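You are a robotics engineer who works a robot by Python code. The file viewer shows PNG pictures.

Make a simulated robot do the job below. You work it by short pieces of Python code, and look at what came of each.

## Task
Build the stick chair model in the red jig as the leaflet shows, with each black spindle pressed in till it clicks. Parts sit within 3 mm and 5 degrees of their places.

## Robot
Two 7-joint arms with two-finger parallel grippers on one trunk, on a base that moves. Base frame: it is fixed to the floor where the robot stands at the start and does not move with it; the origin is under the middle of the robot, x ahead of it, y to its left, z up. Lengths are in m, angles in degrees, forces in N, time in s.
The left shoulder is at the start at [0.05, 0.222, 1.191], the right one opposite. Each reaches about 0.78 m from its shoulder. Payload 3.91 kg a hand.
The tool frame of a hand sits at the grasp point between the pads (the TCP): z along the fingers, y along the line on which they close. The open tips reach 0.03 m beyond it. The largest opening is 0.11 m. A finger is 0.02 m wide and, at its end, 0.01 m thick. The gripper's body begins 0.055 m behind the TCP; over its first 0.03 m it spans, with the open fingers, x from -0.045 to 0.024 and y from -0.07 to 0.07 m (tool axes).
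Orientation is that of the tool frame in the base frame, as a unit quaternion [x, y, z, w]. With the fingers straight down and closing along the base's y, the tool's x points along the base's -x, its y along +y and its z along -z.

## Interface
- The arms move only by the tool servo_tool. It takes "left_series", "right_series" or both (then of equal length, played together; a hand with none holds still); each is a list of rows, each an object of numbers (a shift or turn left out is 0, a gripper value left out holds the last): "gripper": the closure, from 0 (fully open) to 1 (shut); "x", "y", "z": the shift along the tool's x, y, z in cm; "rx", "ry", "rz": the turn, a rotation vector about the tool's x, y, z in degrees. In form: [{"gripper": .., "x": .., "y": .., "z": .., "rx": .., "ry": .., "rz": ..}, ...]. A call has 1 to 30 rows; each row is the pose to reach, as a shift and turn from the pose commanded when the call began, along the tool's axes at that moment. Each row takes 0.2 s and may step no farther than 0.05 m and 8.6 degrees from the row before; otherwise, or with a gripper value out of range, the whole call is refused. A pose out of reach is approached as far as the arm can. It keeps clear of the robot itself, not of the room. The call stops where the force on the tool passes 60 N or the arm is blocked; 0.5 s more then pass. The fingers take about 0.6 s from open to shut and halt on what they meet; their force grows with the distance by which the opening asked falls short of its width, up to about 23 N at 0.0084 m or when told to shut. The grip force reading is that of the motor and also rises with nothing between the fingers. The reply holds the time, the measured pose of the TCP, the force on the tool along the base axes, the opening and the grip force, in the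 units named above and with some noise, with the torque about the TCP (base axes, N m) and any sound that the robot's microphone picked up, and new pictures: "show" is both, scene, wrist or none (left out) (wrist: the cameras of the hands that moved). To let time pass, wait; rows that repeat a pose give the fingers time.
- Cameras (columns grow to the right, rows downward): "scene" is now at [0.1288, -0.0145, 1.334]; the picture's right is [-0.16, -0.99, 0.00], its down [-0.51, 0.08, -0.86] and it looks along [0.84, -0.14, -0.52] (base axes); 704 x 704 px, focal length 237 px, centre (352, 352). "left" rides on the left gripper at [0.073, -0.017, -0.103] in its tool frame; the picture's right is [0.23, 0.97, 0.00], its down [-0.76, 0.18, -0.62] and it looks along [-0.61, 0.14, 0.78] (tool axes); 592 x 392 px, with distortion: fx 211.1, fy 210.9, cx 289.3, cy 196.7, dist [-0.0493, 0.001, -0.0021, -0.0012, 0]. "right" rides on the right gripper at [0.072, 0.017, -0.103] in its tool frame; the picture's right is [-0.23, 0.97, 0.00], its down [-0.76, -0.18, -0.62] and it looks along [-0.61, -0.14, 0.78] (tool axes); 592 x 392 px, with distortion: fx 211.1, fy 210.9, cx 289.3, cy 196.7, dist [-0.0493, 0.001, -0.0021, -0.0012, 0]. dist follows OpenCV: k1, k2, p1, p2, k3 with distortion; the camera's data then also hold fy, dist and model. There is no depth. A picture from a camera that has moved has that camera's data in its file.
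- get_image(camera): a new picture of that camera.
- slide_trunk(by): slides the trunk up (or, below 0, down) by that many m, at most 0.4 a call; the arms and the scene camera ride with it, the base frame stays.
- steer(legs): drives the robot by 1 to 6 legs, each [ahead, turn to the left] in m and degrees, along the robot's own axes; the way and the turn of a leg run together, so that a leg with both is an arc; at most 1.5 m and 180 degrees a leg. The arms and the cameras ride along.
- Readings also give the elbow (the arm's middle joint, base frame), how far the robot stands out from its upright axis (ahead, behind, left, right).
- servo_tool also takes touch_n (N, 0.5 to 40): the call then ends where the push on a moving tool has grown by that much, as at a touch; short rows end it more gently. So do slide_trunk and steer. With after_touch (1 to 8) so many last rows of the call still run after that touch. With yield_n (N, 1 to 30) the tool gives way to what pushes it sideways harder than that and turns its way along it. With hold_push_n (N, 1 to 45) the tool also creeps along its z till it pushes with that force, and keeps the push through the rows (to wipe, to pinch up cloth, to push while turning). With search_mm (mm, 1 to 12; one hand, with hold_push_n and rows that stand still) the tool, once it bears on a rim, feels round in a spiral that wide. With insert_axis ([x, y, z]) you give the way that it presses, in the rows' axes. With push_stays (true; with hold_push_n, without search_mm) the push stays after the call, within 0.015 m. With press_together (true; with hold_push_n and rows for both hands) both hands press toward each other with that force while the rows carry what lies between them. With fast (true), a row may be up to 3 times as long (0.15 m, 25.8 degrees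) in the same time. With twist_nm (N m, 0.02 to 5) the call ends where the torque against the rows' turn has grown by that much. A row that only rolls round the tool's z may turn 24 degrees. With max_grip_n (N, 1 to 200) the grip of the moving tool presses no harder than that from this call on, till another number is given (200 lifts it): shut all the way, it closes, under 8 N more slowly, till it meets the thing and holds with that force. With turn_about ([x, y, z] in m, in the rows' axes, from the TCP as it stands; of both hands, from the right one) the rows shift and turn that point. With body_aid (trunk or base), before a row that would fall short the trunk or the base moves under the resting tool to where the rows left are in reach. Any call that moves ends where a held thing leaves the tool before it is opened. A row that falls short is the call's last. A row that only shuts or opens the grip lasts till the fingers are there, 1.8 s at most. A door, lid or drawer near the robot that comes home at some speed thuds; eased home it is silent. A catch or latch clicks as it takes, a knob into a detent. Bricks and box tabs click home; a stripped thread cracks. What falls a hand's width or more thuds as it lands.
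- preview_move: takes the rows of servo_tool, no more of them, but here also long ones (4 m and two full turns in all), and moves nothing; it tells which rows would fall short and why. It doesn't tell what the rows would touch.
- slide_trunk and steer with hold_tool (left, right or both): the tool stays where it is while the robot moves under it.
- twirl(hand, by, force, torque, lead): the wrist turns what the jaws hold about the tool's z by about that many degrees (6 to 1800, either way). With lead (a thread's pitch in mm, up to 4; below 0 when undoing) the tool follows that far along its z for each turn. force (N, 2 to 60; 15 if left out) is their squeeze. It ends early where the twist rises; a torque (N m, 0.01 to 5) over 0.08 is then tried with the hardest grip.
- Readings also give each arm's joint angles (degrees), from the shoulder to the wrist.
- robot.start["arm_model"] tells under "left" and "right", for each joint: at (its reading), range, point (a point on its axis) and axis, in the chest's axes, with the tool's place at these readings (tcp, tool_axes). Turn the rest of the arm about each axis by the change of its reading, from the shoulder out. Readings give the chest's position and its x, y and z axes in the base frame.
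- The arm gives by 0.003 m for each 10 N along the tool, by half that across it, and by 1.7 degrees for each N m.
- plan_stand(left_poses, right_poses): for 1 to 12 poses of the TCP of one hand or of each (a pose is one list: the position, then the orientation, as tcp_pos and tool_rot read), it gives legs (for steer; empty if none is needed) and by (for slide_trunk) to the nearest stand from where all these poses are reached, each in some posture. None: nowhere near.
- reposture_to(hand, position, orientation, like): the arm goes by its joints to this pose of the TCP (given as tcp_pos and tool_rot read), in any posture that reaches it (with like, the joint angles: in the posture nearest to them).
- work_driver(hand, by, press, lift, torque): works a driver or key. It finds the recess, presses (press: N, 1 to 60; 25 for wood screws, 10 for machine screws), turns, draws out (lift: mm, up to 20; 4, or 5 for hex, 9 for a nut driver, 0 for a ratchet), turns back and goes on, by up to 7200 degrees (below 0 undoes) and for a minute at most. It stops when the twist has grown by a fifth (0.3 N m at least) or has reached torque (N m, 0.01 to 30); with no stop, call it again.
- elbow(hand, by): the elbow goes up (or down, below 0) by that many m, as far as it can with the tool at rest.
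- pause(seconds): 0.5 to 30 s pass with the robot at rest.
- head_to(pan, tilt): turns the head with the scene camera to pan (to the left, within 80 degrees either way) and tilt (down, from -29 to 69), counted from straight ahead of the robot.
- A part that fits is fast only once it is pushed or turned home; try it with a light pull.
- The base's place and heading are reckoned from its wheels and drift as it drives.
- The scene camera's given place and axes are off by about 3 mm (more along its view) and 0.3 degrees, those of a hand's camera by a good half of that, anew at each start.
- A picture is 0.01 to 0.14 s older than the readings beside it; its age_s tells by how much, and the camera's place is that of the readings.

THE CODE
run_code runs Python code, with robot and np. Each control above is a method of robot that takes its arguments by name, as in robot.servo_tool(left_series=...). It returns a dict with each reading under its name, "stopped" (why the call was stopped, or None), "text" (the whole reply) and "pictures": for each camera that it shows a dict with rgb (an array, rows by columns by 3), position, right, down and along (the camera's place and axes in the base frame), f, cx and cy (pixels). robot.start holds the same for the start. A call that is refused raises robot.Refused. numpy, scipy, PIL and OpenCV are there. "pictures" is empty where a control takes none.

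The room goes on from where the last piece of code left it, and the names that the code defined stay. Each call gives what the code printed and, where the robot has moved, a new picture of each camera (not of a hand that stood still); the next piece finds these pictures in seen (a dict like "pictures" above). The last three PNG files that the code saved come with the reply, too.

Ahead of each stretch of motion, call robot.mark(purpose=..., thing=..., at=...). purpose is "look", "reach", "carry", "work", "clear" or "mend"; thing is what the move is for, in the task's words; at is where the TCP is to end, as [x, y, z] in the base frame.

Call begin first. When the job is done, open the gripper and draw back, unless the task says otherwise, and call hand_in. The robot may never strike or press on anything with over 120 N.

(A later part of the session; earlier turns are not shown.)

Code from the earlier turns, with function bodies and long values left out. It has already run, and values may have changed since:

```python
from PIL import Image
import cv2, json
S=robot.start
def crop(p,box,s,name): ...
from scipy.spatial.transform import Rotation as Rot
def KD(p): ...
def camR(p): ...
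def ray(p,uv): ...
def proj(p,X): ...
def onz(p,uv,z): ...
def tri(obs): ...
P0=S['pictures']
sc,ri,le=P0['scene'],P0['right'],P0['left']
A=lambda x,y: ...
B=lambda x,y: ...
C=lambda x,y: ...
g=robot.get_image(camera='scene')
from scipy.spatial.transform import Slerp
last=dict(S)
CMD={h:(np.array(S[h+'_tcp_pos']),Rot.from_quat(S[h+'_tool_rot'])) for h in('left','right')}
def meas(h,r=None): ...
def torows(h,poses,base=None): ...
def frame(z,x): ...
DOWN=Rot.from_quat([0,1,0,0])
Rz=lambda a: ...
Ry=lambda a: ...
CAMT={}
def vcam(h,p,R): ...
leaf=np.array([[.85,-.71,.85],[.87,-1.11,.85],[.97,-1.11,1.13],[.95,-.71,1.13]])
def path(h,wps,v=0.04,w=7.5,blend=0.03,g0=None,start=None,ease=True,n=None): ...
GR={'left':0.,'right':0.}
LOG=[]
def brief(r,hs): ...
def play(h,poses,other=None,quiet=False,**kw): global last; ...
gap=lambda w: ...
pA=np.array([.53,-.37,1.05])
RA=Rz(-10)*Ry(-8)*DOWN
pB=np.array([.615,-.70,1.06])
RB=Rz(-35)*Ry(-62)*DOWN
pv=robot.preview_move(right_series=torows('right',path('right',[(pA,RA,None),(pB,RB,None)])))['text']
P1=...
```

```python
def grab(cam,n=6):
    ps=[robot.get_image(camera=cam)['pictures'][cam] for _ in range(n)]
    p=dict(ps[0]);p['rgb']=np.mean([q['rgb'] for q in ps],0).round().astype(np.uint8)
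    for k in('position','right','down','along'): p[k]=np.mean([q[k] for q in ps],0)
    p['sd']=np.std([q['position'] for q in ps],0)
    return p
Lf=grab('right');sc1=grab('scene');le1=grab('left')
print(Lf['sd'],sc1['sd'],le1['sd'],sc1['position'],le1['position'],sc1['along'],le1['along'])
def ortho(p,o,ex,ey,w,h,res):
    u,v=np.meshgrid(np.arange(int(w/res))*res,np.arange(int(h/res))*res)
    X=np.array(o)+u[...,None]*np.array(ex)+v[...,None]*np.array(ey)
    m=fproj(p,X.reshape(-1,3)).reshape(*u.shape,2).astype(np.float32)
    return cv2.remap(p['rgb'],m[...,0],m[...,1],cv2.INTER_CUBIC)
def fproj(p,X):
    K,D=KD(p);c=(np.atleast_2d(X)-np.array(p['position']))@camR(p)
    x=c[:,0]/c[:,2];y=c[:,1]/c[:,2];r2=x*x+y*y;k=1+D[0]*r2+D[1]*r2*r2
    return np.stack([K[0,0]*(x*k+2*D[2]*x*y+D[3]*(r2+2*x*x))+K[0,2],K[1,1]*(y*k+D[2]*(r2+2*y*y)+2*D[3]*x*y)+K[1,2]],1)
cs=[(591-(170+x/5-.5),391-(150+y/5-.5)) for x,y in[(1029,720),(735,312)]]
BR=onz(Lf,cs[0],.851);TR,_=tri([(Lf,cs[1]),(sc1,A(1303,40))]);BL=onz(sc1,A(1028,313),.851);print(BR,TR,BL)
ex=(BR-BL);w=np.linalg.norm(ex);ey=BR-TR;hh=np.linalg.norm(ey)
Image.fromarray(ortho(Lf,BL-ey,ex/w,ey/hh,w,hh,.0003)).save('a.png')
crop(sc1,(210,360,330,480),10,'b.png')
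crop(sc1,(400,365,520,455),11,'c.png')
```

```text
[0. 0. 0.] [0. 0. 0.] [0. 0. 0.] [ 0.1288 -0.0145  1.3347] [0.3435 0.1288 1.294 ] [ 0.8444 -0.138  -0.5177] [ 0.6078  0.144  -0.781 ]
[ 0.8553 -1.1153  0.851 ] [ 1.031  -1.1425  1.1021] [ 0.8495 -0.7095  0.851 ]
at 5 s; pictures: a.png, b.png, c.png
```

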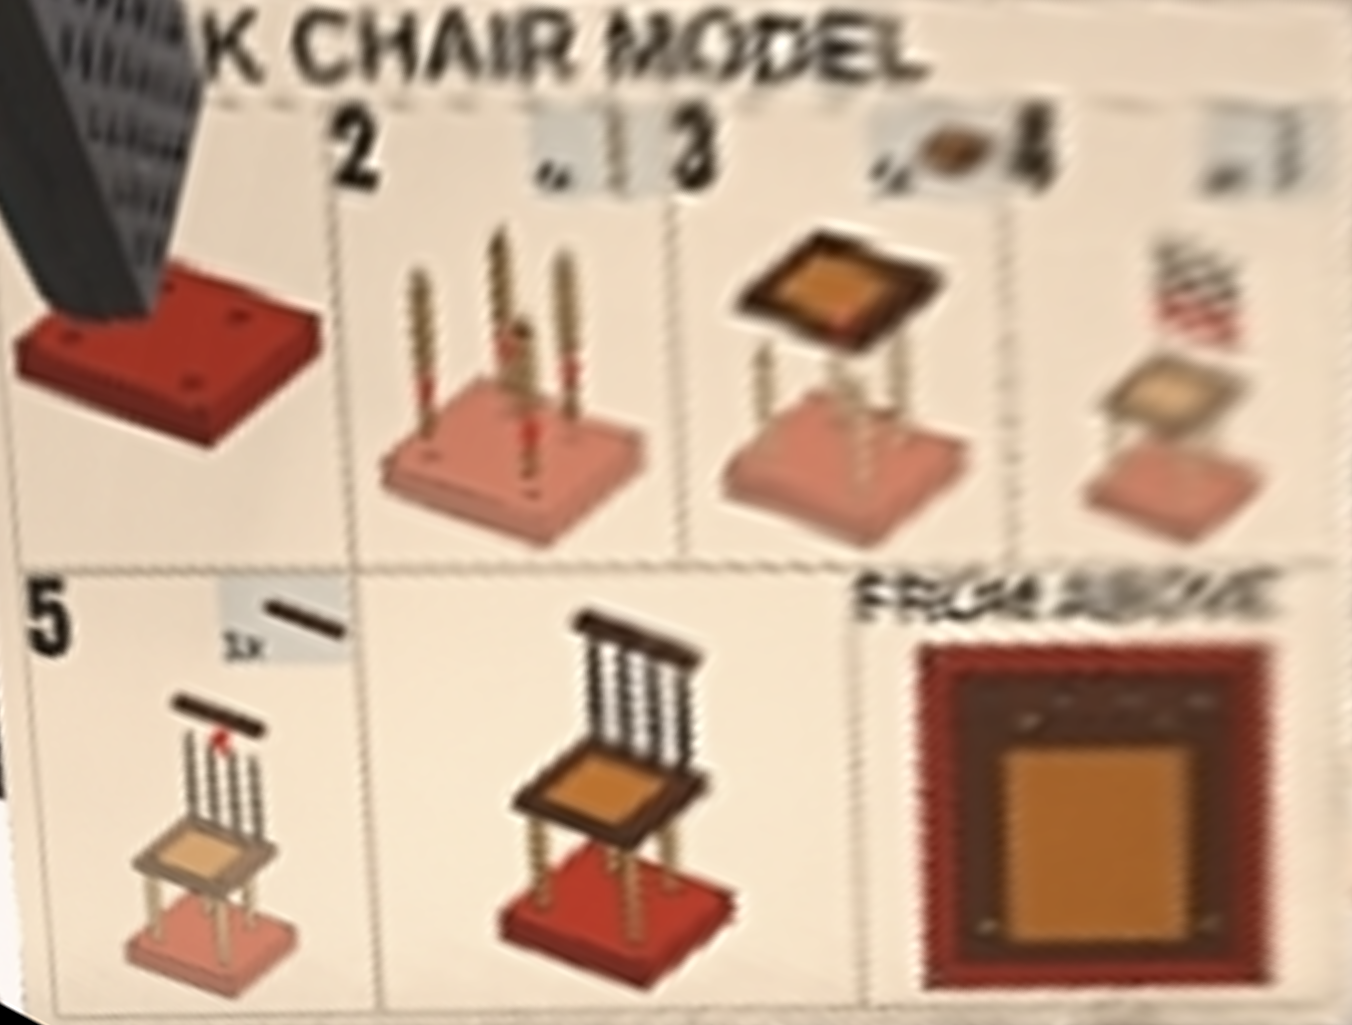

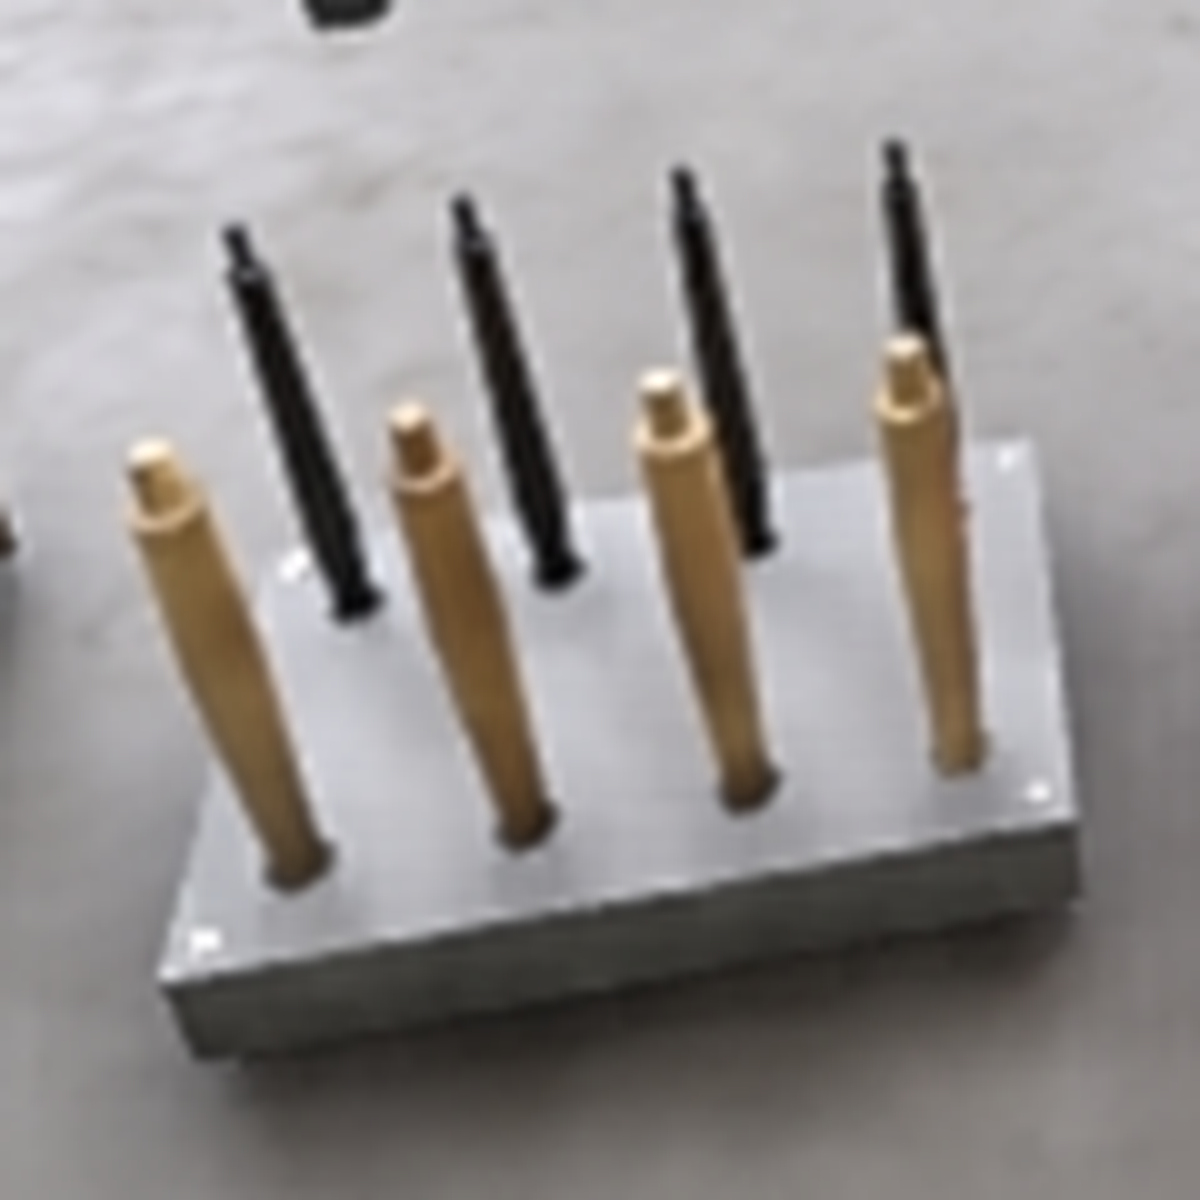

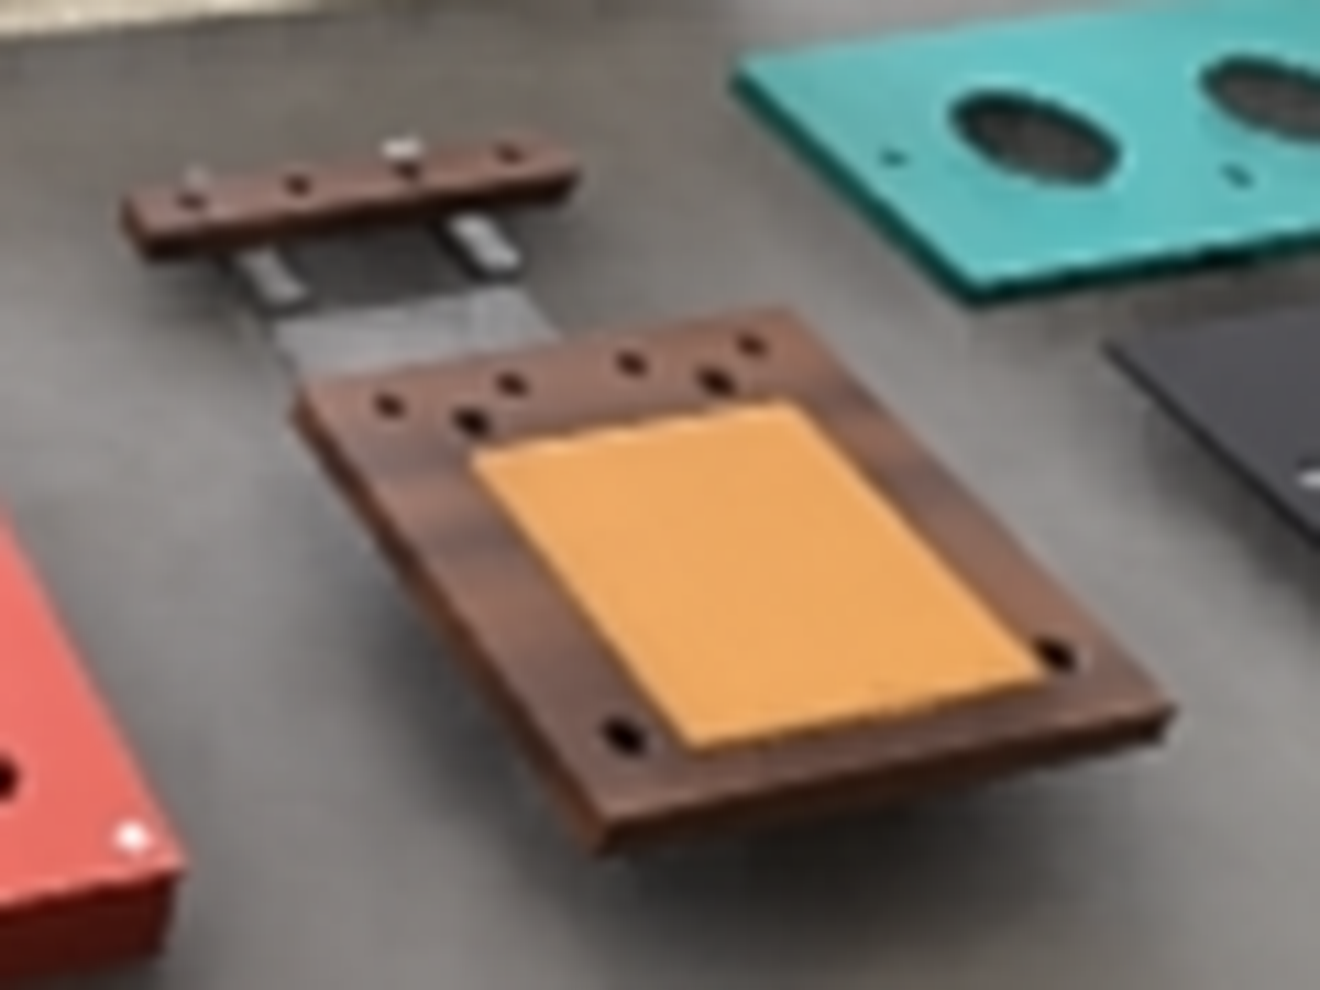

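```python
for r_ in LOG:
    p,R=meas('right',r_); c=r_['pictures']['right']; print(R.inv().apply(c['position']-p), r_['left_tcp_pos'], r_['chest position'], r_['robot x, y, heading'])
print(last['text'])
def top(p,c,z,half,res):
    # picture: up = +x, right = -y
    return ortho(p,[c[0]+half,c[1]+half,z],[0,-1,0],[-1,0,0],2*half+res/2,2*half+res/2,res)
def blob(p,X,rad=.009,dark=True):
    X=np.array(X,float)
    for it in range(3):
        res=.0001;im=top(p,X,X[2],rad,res).astype(float)
        g=im.max(2) if dark else im.min(2)
        n=g.shape[0];v,u=np.mgrid[:n,:n];rr=np.hypot(u*res-rad,v*res-rad)
        bg=np.median(g[(rr>.85*rad)&(rr<rad)]);d=(bg-g) if dark else (g-bg)
        m=np.percentile(d[rr<rad*.85],98);w=np.clip((d/m-.3)/.4,0,1)*(rr<rad*.9)
        X=np.array([X[0]+rad-(w*v).sum()/w.sum()*res,X[1]+rad-(w*u).sum()/w.sum()*res,X[2]])
    return fproj(p,X)[0],X,2*np.sqrt(w.sum()/np.pi)*res
r1=P1['right'];sA=P1['scene']
JH0=[[.4784,-.0786],[.4848,-.1853],[.5727,-.0929],[.5771,-.1606]]
for j in JH0:
    o=[(p,)+blob(p,j+[.8745],.011) for p in(sc1,ri,le1)]
    print([ (x[2][:2],round(x[3],4)) for x in o],tri([(x[0],x[1]) for x in o]))
print(blob(r1,JH0[3]+[.8745],.011))
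D=lambda x,y:(100+x/3.5-.5,y/3.5-.5); E=lambda x,y:(400+x/11-.5,365+y/11-.5)
for n,d,e in [('seat nR',(386,194),(1055,655)),('fR',(601,429),(715,381)),('fL',(774,344),(470,421)),('s0',(830,348),(389,405)),('s1',(740,391),(511,384)),('s2',(655,432),(631,363)),('s3',(576,469),(751,346)),
  ('cNR',(302,162),(1178,703)),('cFR',(553,514),(790,305)),('cFL',(892,356),(300,385)),('r0',(890,541),(192,200)),('r1',(820,569),(298,185)),('r2',(753,596),(407,168)),('r3',(688,621),(509,154))]:
    print(n,tri([(r1,D(*d)),(sc1,E(*e))]))
Image.fromarray(top(r1,[.57,-.36],.887,.13,.0002)).save('a.png')
```

```text
[ 0.0727  0.017  -0.1025] [0.4179, 0.1468, 1.1906] [-0.001, -0.0003, 1.1913] [-0.0009, -0.0002, 0.1]
[ 0.0749  0.0173 -0.103 ] [0.418, 0.1468, 1.1906] [-0.001, -0.0015, 1.1908] [-0.0009, -0.0002, 0.1]
time_s: 5.0
left_tcp_pos: [0.418, 0.1468, 1.1906]
left_tool_rot: [-0.001, 1.0, 0.0, 0.0]
left_ft_force: [0.0, -0.4, 0.1]
left_moment: [0.0, 0.0, 0.0]
left_finger_gap: 0.1102
left_grip_force: 0.1
left_joint angles: [127.3, 35.9, -103.4, 96.4, -59.4, 96.0, -121.3]
left_elbow: [0.2544, 0.3809, 1.3416]
right_tcp_pos: [0.6151, -0.6995, 1.063]
right_tool_rot: [0.257, 0.816, -0.157, 0.493]
right_ft_force: [-0.5, 1.1, 0.6]
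right_moment: [0.0, 0.0, 0.01]
right_finger_gap: 0.1098
right_grip_force: 0.0
right_joint angles: [79.6, 56.9, -76.3, 31.9, -116.2, 27.1, -158.6]
right_elbow: [0.2283, -0.4606, 1.1649]
right joints allow a turn about the tool's z of: [360.0, -10.0]
trunk travel left (down, up): [-0.433, 0.05]
robot x, y, heading: [-0.0009, -0.0002, 0.1]
stands out: [0.678, 0.293, 0.448, 0.771]
chest position: [-0.001, -0.0015, 1.1908]
chest axes: [[1.0, 0.0, 0.0], [0.0, 1.0, 0.0], [0.0, 0.0, 1.0]]
head pan, tilt: [-9.3, 31.2]
[(array([ 0.4791, -0.079 ]), np.float64(0.0112)), (array([ 0.4792, -0.0796]), np.float64(0.0124)), (array([ 0.4776, -0.0775]), np.float64(0.0114))] (array([ 0.4793, -0.079 ,  0.8732]), [array([-0. ,  0.3]), array([ 0.2, -0.4]), array([-0.4,  0.6])])
[(array([ 0.4848, -0.1851]), np.float64(0.011)), (array([ 0.4855, -0.1864]), np.float64(0.0124)), (array([ 0.4836, -0.1832]), np.float64(0.0113))] (array([ 0.4857, -0.1859,  0.8724]), [array([0.1, 0.2]), array([ 0.4, -0.6]), array([-0.5,  0.7])])
[(array([ 0.5735, -0.0933]), np.float64(0.0107)), (array([ 0.5742, -0.094 ]), np.float64(0.0123)), (array([ 0.5717, -0.0918]), np.float64(0.0107))] (array([ 0.5738, -0.0934,  0.8735]), [array([-0. ,  0.2]), array([ 0.2, -0.5]), array([-0.4,  0.6])])
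[(array([ 0.5771, -0.1601]), np.float64(0.011)), (array([ 0.578 , -0.1612]), np.float64(0.0123)), (array([ 0.5754, -0.1586]), np.float64(0.0108))] (array([ 0.5775, -0.1605,  0.8735]), [array([0.1, 0.2]), array([ 0.3, -0.6]), array([-0.5,  0.6])])
(array([466.061 ,  52.4286]), array([ 0.5775, -0.165 ,  0.8745]), np.float64(0.012309288042424664))
seat nR (array([ 0.4699, -0.4269,  0.8848]), [array([1.7, 0.4]), array([0.8, 0.2])])
fR (array([ 0.5648, -0.4032,  0.8827]), [array([1.1, 0.6]), array([0.6, 0.3])])
fL (array([ 0.5608, -0.3347,  0.883 ]), [array([1.1, 0.8]), array([0.5, 0.4])])
s0 (array([ 0.5696, -0.3173,  0.883 ]), [array([0.8, 0.7]), array([0.4, 0.4])])
s1 (array([ 0.5717, -0.3512,  0.8831]), [array([0.9, 0.7]), array([0.4, 0.4])])
s2 (array([ 0.5739, -0.3854,  0.8831]), [array([1. , 0.6]), array([0.5, 0.4])])
s3 (array([ 0.5754, -0.4194,  0.8828]), [array([1. , 0.5]), array([0.5, 0.3])])
cNR (array([ 0.4528, -0.4435,  0.8858]), [array([1.8, 0.3]), array([0.8, 0.1])])
cFR (array([ 0.5886, -0.4378,  0.8833]), [array([0.4, 0.2]), array([0.2, 0.1])])
cFL (array([ 0.5802, -0.2981,  0.8834]), [array([0.4, 0.4]), array([0.2, 0.2])])
r0 (array([ 0.675 , -0.3118,  0.865 ]), [array([0.6, 0.7]), array([0.3, 0.4])])
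r1 (array([ 0.6781, -0.3456,  0.8639]), [array([0.6, 0.7]), array([0.3, 0.4])])
r2 (array([ 0.6794, -0.3797,  0.865 ]), [array([0.5, 0.6]), array([0.2, 0.3])])
r3 (array([ 0.6841, -0.415 ,  0.862 ]), [array([0.6, 0.6]), array([0.3, 0.4])])
at 5 s; pictures: a.png
```

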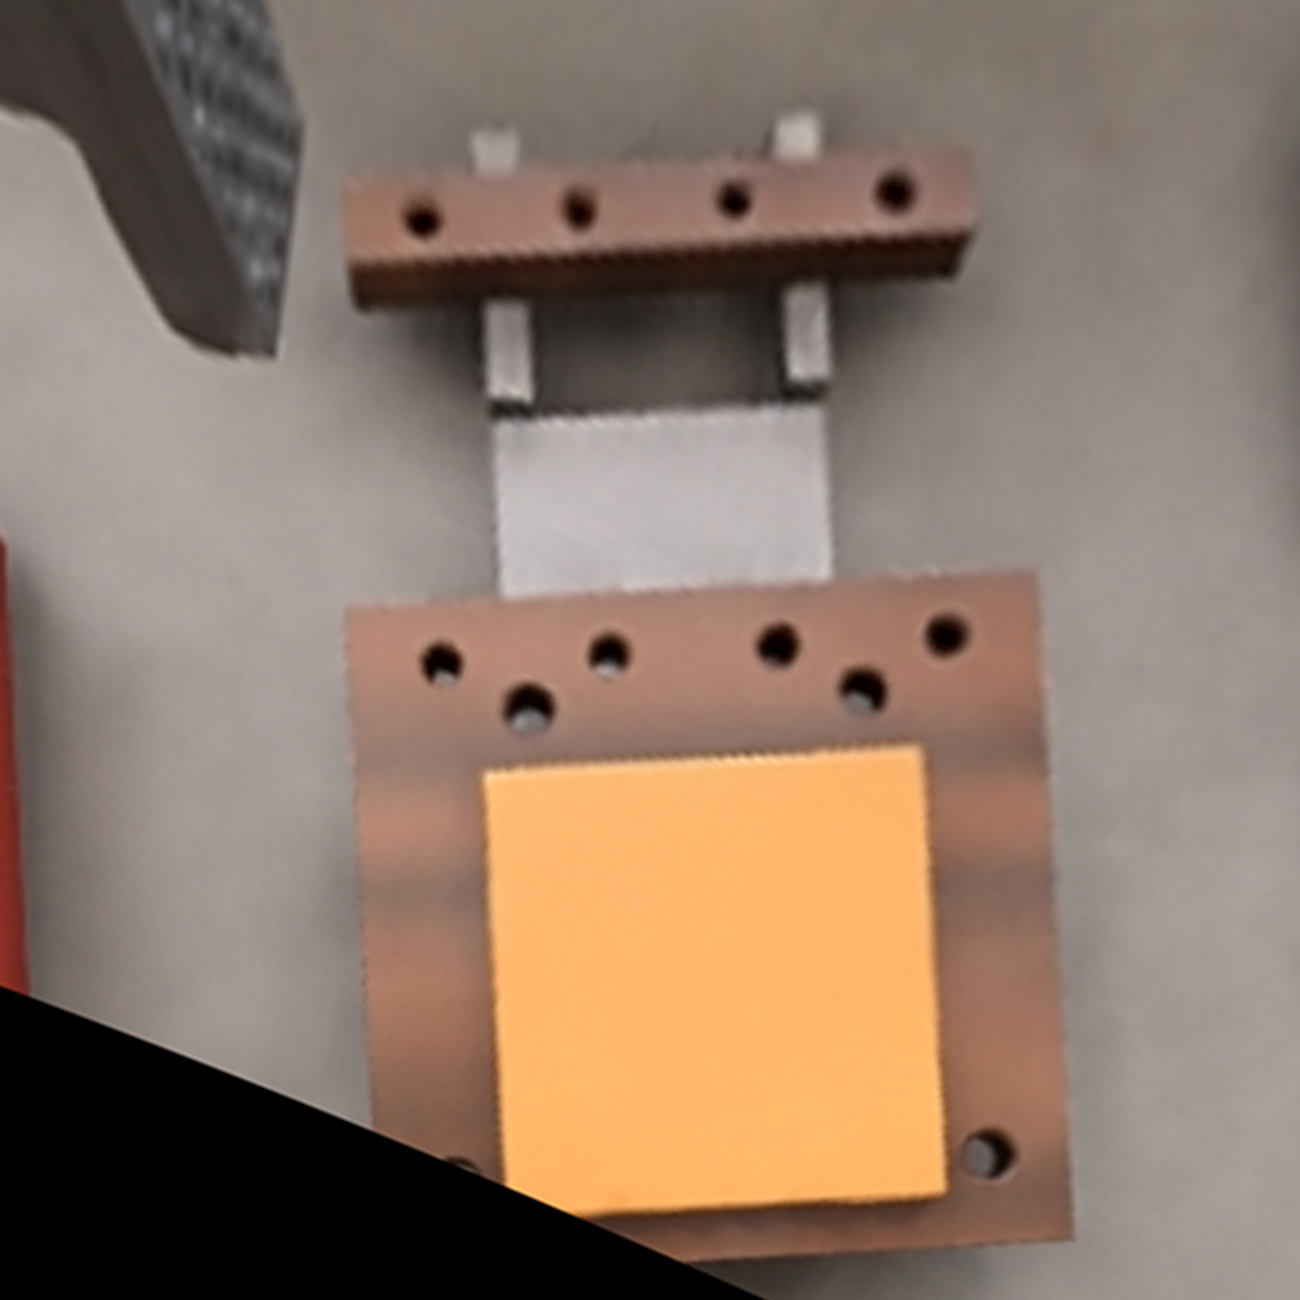

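```python
YAW=3.3
RL=Rz(90+YAW)*DOWN; RRv=Rz(-90+YAW)*DOWN
RH1=Rz(YAW)*frame([1,0,0],[0,1,0]); RH2=Rz(YAW)*frame([1,0,0],[0,-1,0])
po=lambda p,R:list(map(float,p))+R.as_quat().tolist()
Lp=[([.511,.179,1.05],RL),([.511,.179,.965],RL),([.577,-.16,1.04],RL),([.577,-.16,.965],RL),([.485,-.185,.965],RL),([.589,.184,.97],RL),([.59,-.177,1.13],RL)]
def Rp(RH): return [([.39,-.38,.95],RH),([.39,-.38,.88],RH),([.45,-.375,.88],RH),([.45,-.375,1.03],RH),([.47,-.133,1.03],RH),([.47,-.133,.99],RH),([.41,-.137,.99],RH),([.5,-.35,1.05],Rz(-45)*Ry(-40)*DOWN),([.68,-.363,.95],RRv),([.68,-.363,.882],RRv),([.65,-.33,1.17],RRv),([.587,-.126,1.17],RRv)]
for RH in(RH1,RH2):
    print(robot.plan_stand(left_poses=[po(*a) for a in Lp],right_poses=[po(*a) for a in Rp(RH)])['text'])
def emu(ps,bx,by,th,dz=0):
    return [(Rz(-th).apply(np.array(p)-[bx,by,dz]),Rz(-th)*R,None) for p,R in ps]
for st in [(.12,-.01,-8,0),(.15,-.01,-6,0),(.12,-.015,-14,0),(.18,0,0,0)]:
    print(st)
    print(' L',robot.preview_move(left_series=torows('left',emu(Lp,*st)))['text'])
    print(' R',robot.preview_move(right_series=torows('right',emu(Rp(RH1),*st)))['text'])
```

```text
legs: None
by: None
legs: None
by: None
(0.12, -0.01, -8, 0)
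 L every row is in reach
 R right hand would fall short: row 1, 2, 3, 4, 5, 6, 7, 8 (row 1: joint 3, 5 at its end (1 is at the shoulder); short by 0.128 m and 24.0 degrees; another posture of the arm reaches the last pose; with body_aid the robot looks for a place from which the rows are in reach)
(0.15, -0.01, -6, 0)
 L every row is in reach
 R right hand would fall short: row 1, 5, 6, 7, 8, 9, 10, 11, 12 (row 1: joint 3 at its end (1 is at the shoulder); short by 0.079 m and 14.0 degrees; another posture of the arm reaches the last pose; with body_aid the robot looks for a place from which the rows are in reach)
(0.12, -0.015, -14, 0)
 L every row is in reach
 R right hand would fall short: row 1, 2, 3, 4, 5, 6, 7, 8, 10 (row 1: joint 3, 5 at its end (1 is at the shoulder); short by 0.182 m and 33.0 degrees; another posture of the arm reaches the last pose; with body_aid the robot looks for a place from which the rows are in reach)
(0.18, 0, 0, 0)
 L every row is in reach
 R right hand would fall short: row 1, 2, 3, 4, 5, 6, 7, 8, 9, 10, 11, 12 (row 1: joint 2, 3 at its end (1 is at the shoulder); short by 0.041 m and 7.0 degrees; another posture of the arm reaches the last pose; with body_aid the robot looks for a place from which the rows are in reach)
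at 5 s; pictures: scene
```

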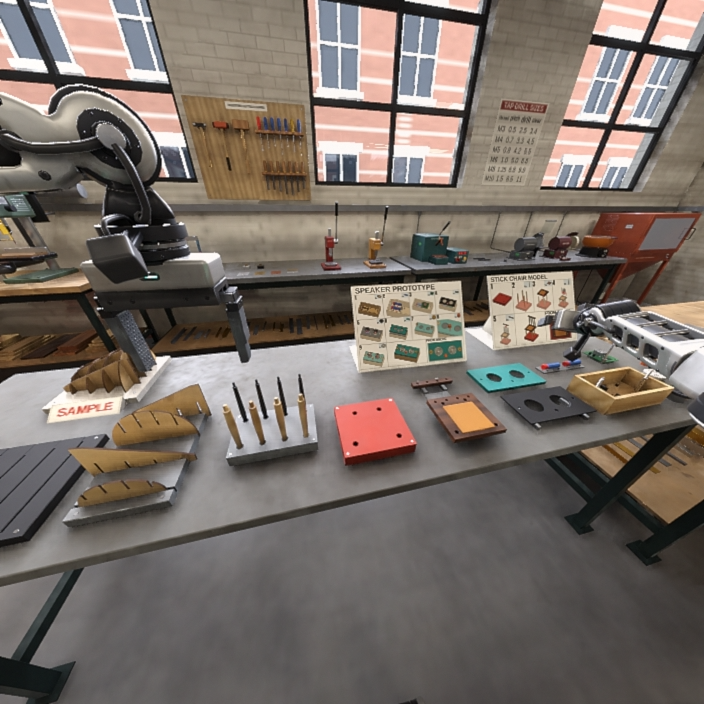

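```python
AM=S['arm_model']
def rodr(a,t):
    K=np.array([[0,-a[2],a[1]],[a[2],0,-a[0]],[-a[1],a[0],0]]);return np.eye(3)+np.sin(t)*K+(1-np.cos(t))*K@K
AMn={h:dict(at=np.array(m['at']),pt=np.array(m['point']),ax=np.array(m['axis'])/np.linalg.norm(m['axis'],axis=1)[:,None],tcp=np.array(m['tcp']),R=Rot.from_matrix(np.array(m['tool_axes']).T).as_matrix(),rg=np.array(m['range'])) for h,m in AM.items()}
def fk(h,q):
    m=AMn[h];R=np.eye(3);t=np.zeros(3);pts=[];axs=[]
    for i in range(7):
        pts.append(R@m['pt'][i]+t);axs.append(R@m['ax'][i])
        Ri=rodr(m['ax'][i],np.radians(q[i]-m['at'][i]));t=t+R@(m['pt'][i]-Ri@m['pt'][i]);R=R@Ri
    return R@m['tcp']+t,R@m['R'],np.array(pts),np.array(axs)
def ik(h,p,R,q,it=60,center=0.):
    q=np.array(q,float);Rm=R.as_matrix();rg=AMn[h]['rg']
    for k in range(it):
        t,Rc,pts,axs=fk(h,q);e=np.r_[p-t,.3*cv2.Rodrigues(Rm@Rc.T)[0].ravel()]
        J=np.r_[np.cross(axs,t-pts).T,.3*axs.T];Ji=J.T@np.linalg.inv(J@J.T+1e-5*np.eye(6))
        dq=np.degrees(Ji@e)
        if center and k<it-5:
            gq=np.exp(-(q-rg[:,0])/15)-np.exp(-(rg[:,1]-q)/15);gq/=np.abs(gq).max();dq+=center*(np.eye(7)-Ji@J)@gq
        elif np.linalg.norm(e)<1e-5: break
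        dq*=min(1,20/np.abs(dq).max());q=np.clip(q+dq,rg[:,0],rg[:,1])
    return q,np.linalg.norm(e),np.minimum(q-rg[:,0],rg[:,1]-q).min(),pts[3]
rng=np.random.default_rng(0)
def sols(h,p,R,n=14):
    rg=AMn[h]['rg'];out=[]
    for _ in range(n):
        q,e,m,el=ik(h,p,R,rng.uniform(rg[:,0],rg[:,1])*.7,50,3)
        if e<1e-3 and all(np.abs(q-o[0]).max()>30 for o in out): out.append((q,m,el))
    return sorted(out,key=lambda o:-o[1])
CH=np.array([0,0,1.191])
for st in [(0,0,0,0),(.12,-.01,-8,0),(.12,-.01,-8,.05)]:
  for nm,RH in(('camL',RH1),('camR',RH2)):
    print(st,nm)
    for p,R,_ in emu([([.39,-.38,.88],RH),([.47,-.133,1.03],RH),([.41,-.137,.99],RH)],*st):
        print('   ',[(q.round().astype(int).tolist(),round(m),(el+CH).round(2).tolist()) for q,m,el in sols('right',p-CH,R)[:3]])
for RH in(RH1,RH2):
    for sl_ in (slice(0,4),slice(4,7),slice(0,7)):
        print(robot.plan_stand(right_poses=[po(*a) for a in Rp(RH)[sl_]])['text'].replace('\n',' '))
print(robot.plan_stand(left_poses=[po(*a) for a in Lp])['text'])
print(robot.plan_stand(right_poses=[po(*a) for a in Rp(RH)[8:]])['text'])
```

```text
(0, 0, 0, 0) camL
    [([19, 78, -82, 106, -81, -64, -120], 38, [0.08, -0.51, 1.11]), ([-21, 71, -33, 106, -90, -51, -121], 38, [0.03, -0.5, 1.08]), ([-33, 28, 12, 106, 5, 14, 115], 33, [-0.08, -0.37, 0.96])]
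    [([-4, 7, -21, 128, -31, -38, 120], 16, [0.05, -0.25, 0.89]), ([-4, 7, -22, 128, 149, 38, -59], 15, [0.05, -0.25, 0.89]), ([-9, -11, -12, 128, -13, -30, 88], 12, [0.02, -0.16, 0.9])]
    [([-22, 1, -18, 132, 142, 23, -61], 12, [-0.05, -0.22, 0.91]), ([-24, -3, -16, 132, -29, -21, 109], 12, [-0.05, -0.2, 0.91]), ([1, 37, -47, 132, -56, -57, 165], 7, [0.07, -0.39, 0.94])]
(0, 0, 0, 0) camR
    [([-15, 73, -41, 106, 92, 54, -121], 38, [0.04, -0.5, 1.09]), ([12, 77, -74, 106, -82, -63, 60], 38, [0.07, -0.51, 1.11]), ([-31, 22, 16, 106, -22, 15, -41], 35, [-0.08, -0.34, 0.95])]
    [([36, 44, -69, 128, -39, -71, -7], 16, [0.19, -0.42, 1.01]), ([6, 25, -35, 128, -40, -51, -35], 16, [0.1, -0.34, 0.92]), ([5, 23, -34, 128, 141, 49, 143], 16, [0.09, -0.33, 0.92])]
    [([-15, 18, -29, 132, -53, -37, -34], 12, [-0.01, -0.31, 0.91]), ([37, 48, -87, 132, -51, -81, 3], 12, [0.18, -0.43, 1.02]), ([-27, -17, -9, 132, 8, -18, -117], 6, [-0.06, -0.13, 0.93])]
(0.12, -0.01, -8, 0) camL
    [([-12, 78, -60, 114, 85, 66, 58], 30, [0.04, -0.51, 1.11]), ([14, 80, -89, 114, -91, -71, -123], 30, [0.07, -0.51, 1.12]), ([-46, 21, 16, 114, -18, 24, 132], 20, [-0.13, -0.33, 0.98])]
    [([-26, 2, -32, 141, 141, 30, -68], 3, [-0.06, -0.22, 0.92]), ([7, 33, -60, 141, -55, -64, 154], 3, [0.09, -0.37, 0.93]), ([-28, -3, -30, 141, -32, -27, 103], 3, [-0.07, -0.2, 0.92])]
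    [([-53, -13, -22, 141, 58, -8, 7], 3, [-0.17, -0.15, 1.0]), ([-49, -4, -26, 141, 141, 6, -72], 3, [-0.16, -0.2, 0.98]), ([-36, 17, -37, 141, -76, -28, 154], 3, [-0.11, -0.3, 0.95])]
(0.12, -0.01, -8, 0) camR
    [([-21, 77, -50, 114, -96, -64, 58], 30, [0.03, -0.51, 1.11]), ([7, 80, -82, 114, 88, 70, -123], 30, [0.06, -0.51, 1.12]), ([21, 80, -97, 114, -91, -73, 57], 30, [0.07, -0.51, 1.12])]
    [([17, 37, -70, 141, -54, -72, -20], 3, [0.13, -0.38, 0.95]), ([-19, 11, -37, 141, -48, -38, -53], 3, [-0.03, -0.27, 0.91]), ([-37, -19, -24, 141, 3, -22, -121], 3, [-0.1, -0.12, 0.96])]
    [([-37, 16, -36, 141, -76, -27, -27], 3, [-0.11, -0.29, 0.95]), ([-53, -13, -22, 141, -123, 8, 8], 3, [-0.17, -0.15, 1.0]), ([-49, -4, -26, 141, -39, -6, -73], 3, [-0.16, -0.19, 0.98])]
(0.12, -0.01, -8, 0.05) camL
    [([-5, 70, -69, 103, 82, 67, 61], 41, [0.05, -0.5, 1.07]), ([6, 71, -81, 103, -95, -71, -119], 41, [0.06, -0.5, 1.08]), ([-38, 54, -20, 103, -121, -46, -110], 28, [-0.05, -0.46, 1.04])]
    [([-28, 5, -30, 133, 125, 22, -47], 11, [-0.07, -0.24, 0.92]), ([-36, -11, -22, 133, -3, -11, 72], 11, [-0.11, -0.16, 0.95]), ([-28, 6, -31, 133, -55, -22, 134], 11, [-0.07, -0.24, 0.92])]
    [([-46, 1, -24, 131, 55, 7, 19], 13, [-0.15, -0.22, 0.97]), ([-50, -8, -19, 131, 138, -6, -68], 13, [-0.16, -0.17, 0.99]), ([-48, -3, -22, 131, 24, 5, 49], 13, [-0.16, -0.2, 0.98])]
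(0.12, -0.01, -8, 0.05) camR
    [([-8, 70, -64, 103, 81, 66, -119], 41, [0.04, -0.5, 1.07]), ([-37, 55, -22, 103, 61, 47, -111], 29, [-0.04, -0.46, 1.04]), ([-36, 4, 24, 103, -48, 39, -30], 27, [-0.11, -0.25, 0.94])]
    [([-10, 26, -48, 133, -65, -46, -23], 11, [0.01, -0.34, 0.92]), ([-35, -10, -23, 133, -12, -11, -98], 11, [-0.1, -0.17, 0.94]), ([-38, -16, -20, 133, 20, -12, -135], 7, [-0.11, -0.13, 0.96])]
    [([-31, 24, -41, 131, -91, -35, -5], 13, [-0.08, -0.33, 0.95]), ([-1, 41, -73, 131, -79, -66, -1], 13, [0.05, -0.4, 0.95]), ([-46, 1, -24, 131, -123, -8, 17], 13, [-0.15, -0.22, 0.97])]
legs: [] by: 0.0
legs: [[0.0, -90.0], [-0.075, 0.0], [0.0, 90.0]] by: 0.0
legs: [[0.0, -90.0], [-0.075, 0.0], [0.0, 90.0]] by: 0.0
legs: [] by: 0.0
legs: [] by: 0.0
legs: [] by: 0.0
legs: [[0.0, -18.4], [0.2372, 0.0], [0.0, 18.4]]
by: 0.0
legs: [[0.225, 0.0]]
by: 0.0
at 5 s; pictures: scene
```

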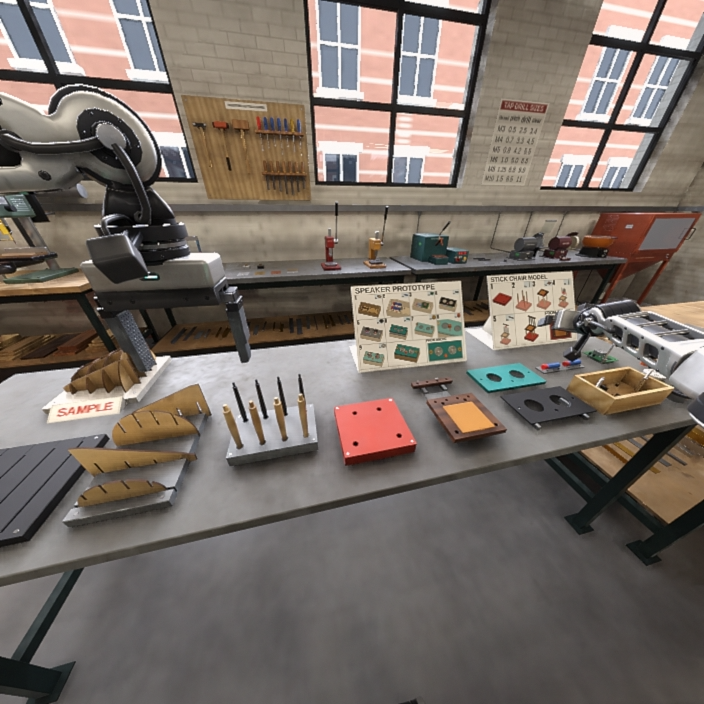

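```python
def dist(h,p,R):
    sh=np.array([.05,.2222 if h=='left' else -.2222,1.191]);return np.linalg.norm(p-R.apply([0,0,.19])-sh)
for a in(2,10,20,30,40,130,144):
    q=AMn['right']['at'].copy();q[3]=a;pts=fk('right',q)[2];print(a,np.linalg.norm(pts[5]-pts[1]).round(3),end='; ')
print()
for st in [(.12,-.008,-8,.045),(.10,-.01,-12,.045),(.14,-.007,-6,.045),(.16,0,0,.045),(.08,-.013,-18,.045),(.08,-.013,-18,0),(.14,-.012,-10,.045)]:
    e=emu(Rp(RH2)[:7],*st)
    print(st,'L',max(dist('left',p,R) for p,R,_ in emu(Lp,*st)).round(3),'rail',max(dist('right',p,R) for p,R,_ in emu(Rp(RH2)[8:],*st)).round(3),'seat',min(dist('right',p,R) for p,R,_ in e).round(3),
      robot.plan_stand(right_poses=[po(p,R) for p,R,_ in e])['text'].replace('\n',' '))
```

```text
2 0.586; 10 0.587; 20 0.584; 30 0.576; 40 0.564; 130 0.284; 144 0.219; 
(0.12, -0.008, -8, 0.045) L 0.552 rail 0.58 seat 0.266 legs: [[-0.075, 0.0]] by: 0.0
(0.1, -0.01, -12, 0.045) L 0.55 rail 0.613 seat 0.287 legs: [] by: 0.0
(0.14, -0.007, -6, 0.045) L 0.546 rail 0.554 seat 0.252 legs: [[-0.075, 0.0]] by: 0.0
(0.16, 0, 0, 0.045) L 0.558 rail 0.517 seat 0.231 legs: [[0.0, -45.0], [-0.1061, 0.0], [0.0, 45.0]] by: 0.0
(0.08, -0.013, -18, 0.045) L 0.54 rail 0.654 seat 0.308 legs: [] by: 0.0
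(0.08, -0.013, -18, 0) L 0.549 rail 0.644 seat 0.274 legs: [] by: 0.0
(0.14, -0.012, -10, 0.045) L 0.528 rail 0.568 seat 0.261 legs: [[0.0, -90.0], [-0.075, 0.0], [0.0, 90.0]] by: 0.0
at 5 s; pictures: scene
```

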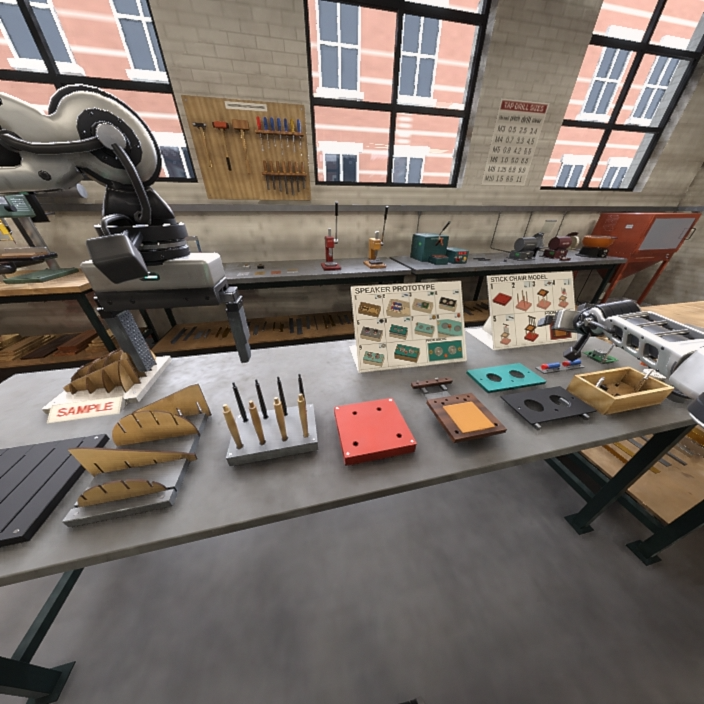

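```python
import time
robot.mark(purpose='reach',thing='legs',at=[0.532,0.022,1.23])
r=robot.slide_trunk(by=0.04)
r=robot.steer(legs=[[0.09,-15]]);last=r;print(r['text'])
for h in CMD: CMD[h]=meas(h)
time.sleep(.5)
sc2=grab('scene');le2=grab('left')
for j in JH0:
    o=[(p,)+blob(p,j+[.8735],.014) for p in(sc2,le2)]
    print([ (x[2][:2],round(x[3],4)) for x in o])
crop(le2,(60,0,480,220),3.5,'a.png')
```

```text
time_s: 7.8
left_tcp_pos: [0.5284, 0.0212, 1.2314]
left_tool_rot: [0.13, 0.992, 0.0, 0.002]
left_ft_force: [0.1, -0.3, -1.0]
left_moment: [-0.01, 0.03, 0.01]
left_finger_gap: 0.1102
left_grip_force: 0.2
left_joint angles: [127.5, 35.8, -103.5, 96.3, -59.2, 96.0, -121.3]
left_elbow: [0.4323, 0.2902, 1.3824]
right_tcp_pos: [0.5014, -0.8463, 1.1013]
right_tool_rot: [0.361, 0.776, -0.22, 0.469]
right_ft_force: [0.2, 0.0, 0.3]
right_moment: [-0.01, 0.02, -0.03]
right_finger_gap: 0.1098
right_grip_force: 0.0
right_joint angles: [80.9, 56.8, -79.7, 31.6, -114.2, 26.6, -158.2]
right_elbow: [0.1872, -0.5165, 1.2078]
trunk travel left (down, up): [-0.473, 0.01]
robot x, y, heading: [0.0852, -0.0114, -15.1]
stands out: [0.679, 0.293, 0.448, 0.771]
chest position: [0.0879, -0.0118, 1.2307]
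chest axes: [[0.966, -0.2585, 0.0002], [0.2585, 0.966, -0.0002], [-0.0002, 0.0002, 1.0]]
head pan, tilt: [-9.3, 31.2]
[(array([ 0.4807, -0.0799]), np.float64(0.0115)), (array([ 0.4792, -0.0807]), np.float64(0.0118))]
[(array([ 0.4869, -0.1863]), np.float64(0.0112)), (array([ 0.4853, -0.1865]), np.float64(0.0114))]
[(array([ 0.576 , -0.0942]), np.float64(0.0109)), (array([ 0.5738, -0.0946]), np.float64(0.011))]
[(array([ 0.5792, -0.1614]), np.float64(0.0105)), (array([ 0.5779, -0.1616]), np.float64(0.0118))]
at 8 s; pictures: scene, right, left, a.png
```

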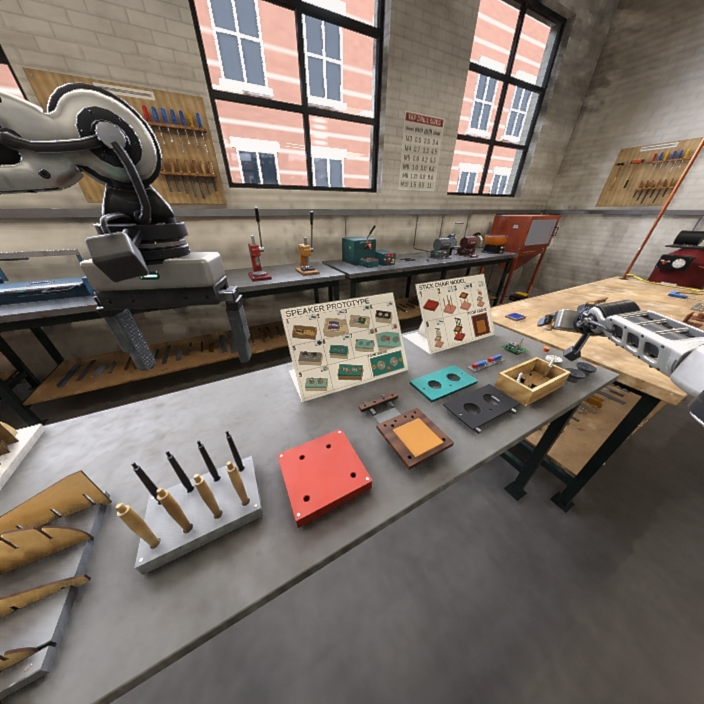

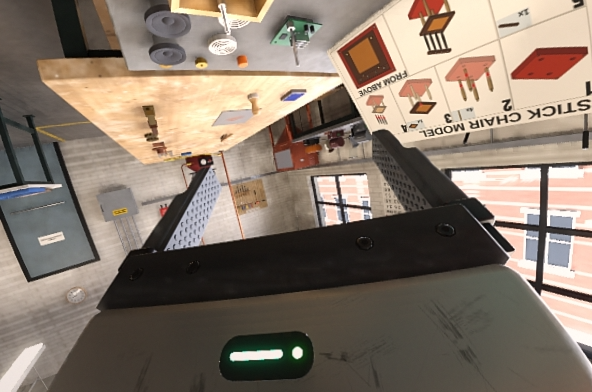

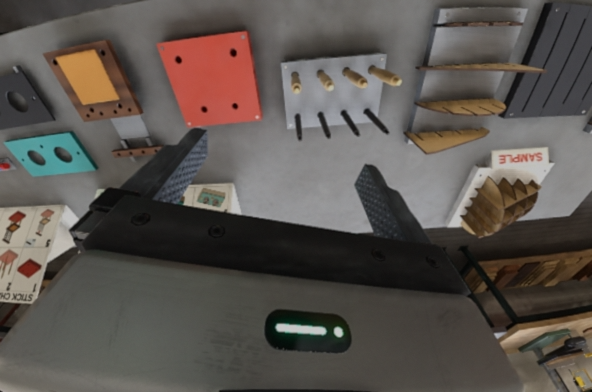

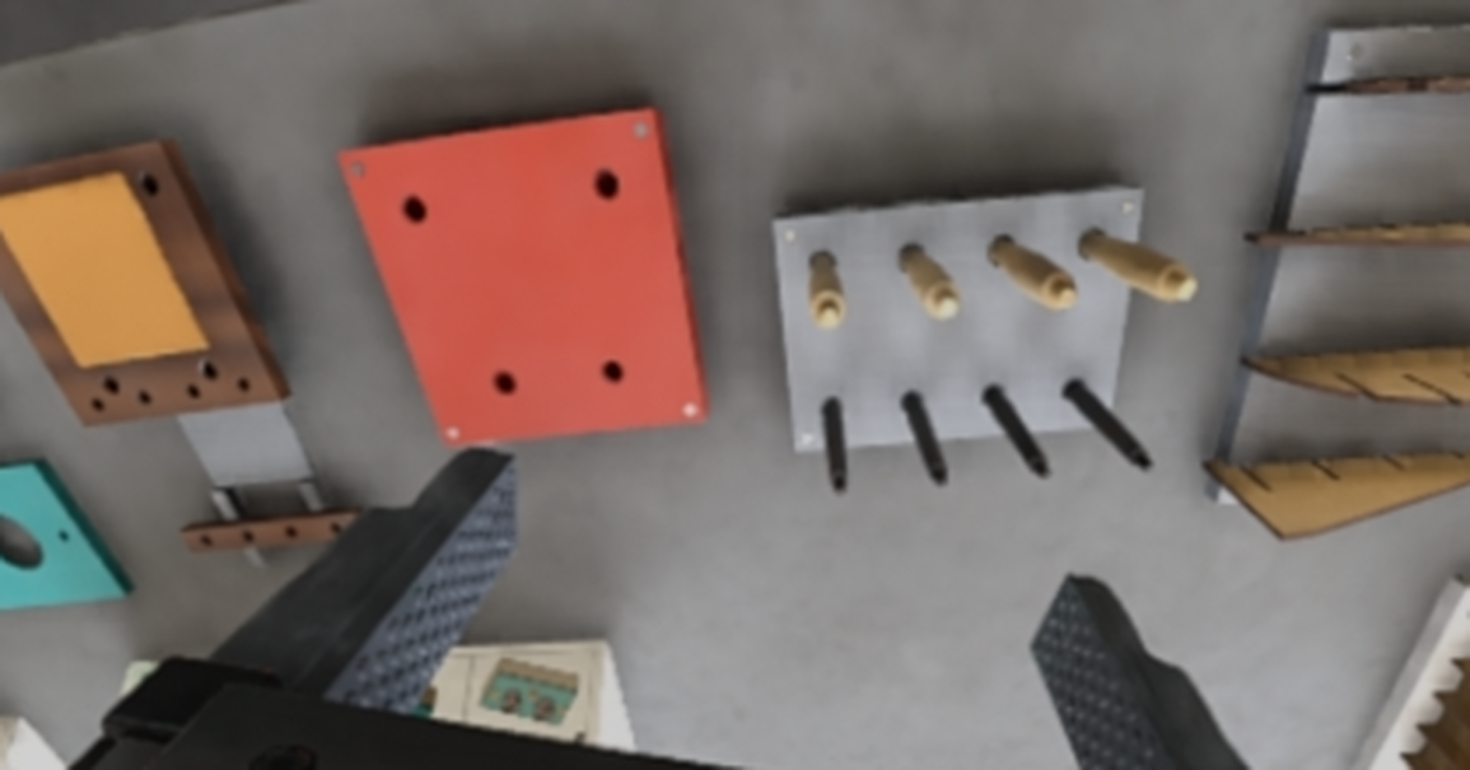

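```python
from PIL import ImageDraw
def zoom(p,box,s,name=None,pts=(),gamma=1.,lines=(),tick=10):
    rgb=p['rgb'];rgb=(255*(rgb/255.)**gamma).astype(np.uint8)
    im=Image.fromarray(rgb).crop(box);im=im.resize((int(im.width*s),int(im.height*s)),Image.BICUBIC);d=ImageDraw.Draw(im)
    T=lambda u,v:((u+.5-box[0])*s,(v+.5-box[1])*s)
    for u in range(-(-box[0]//tick)*tick,box[2],tick): x,_=T(u,0);d.line([x,0,x,8],fill=(255,255,0));d.text((x+2,8),str(u),fill=(255,255,0))
    for v in range(-(-box[1]//tick)*tick,box[3],tick): _,y=T(0,v);d.line([0,y,8,y],fill=(255,255,0));d.text((10,y-5),str(v),fill=(255,255,0))
    for u,v in pts:
        x,y=T(u,v);d.line([x-6,y,x+6,y],fill=(0,255,0));d.line([x,y-6,x,y+6],fill=(0,255,0))
    for L in lines: d.line([T(*a) for a in L],fill=(0,255,255))
    if name: im.save(name)
    return im
def side(ims,name):
    W=sum(i.width for i in ims);H=max(i.height for i in ims);o=Image.new('RGB',(W,H));x=0
    for i in ims: o.paste(i,(x,0));x+=i.width
    o.save(name)
ri2=grab('right')
side([zoom(le2,(175,115,225,175),14,gamma=.7),zoom(le2,(340,150,390,210),14,gamma=.7)],'a.png')
side([zoom(r1,(185,155,235,215),14,gamma=.7),zoom(r1,(355,115,405,175),14,gamma=.7)],'b.png')
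zoom(sc2,(105,420,275,585),8,'c.png')
```

```text
at 8 s; pictures: a.png, b.png, c.png
```

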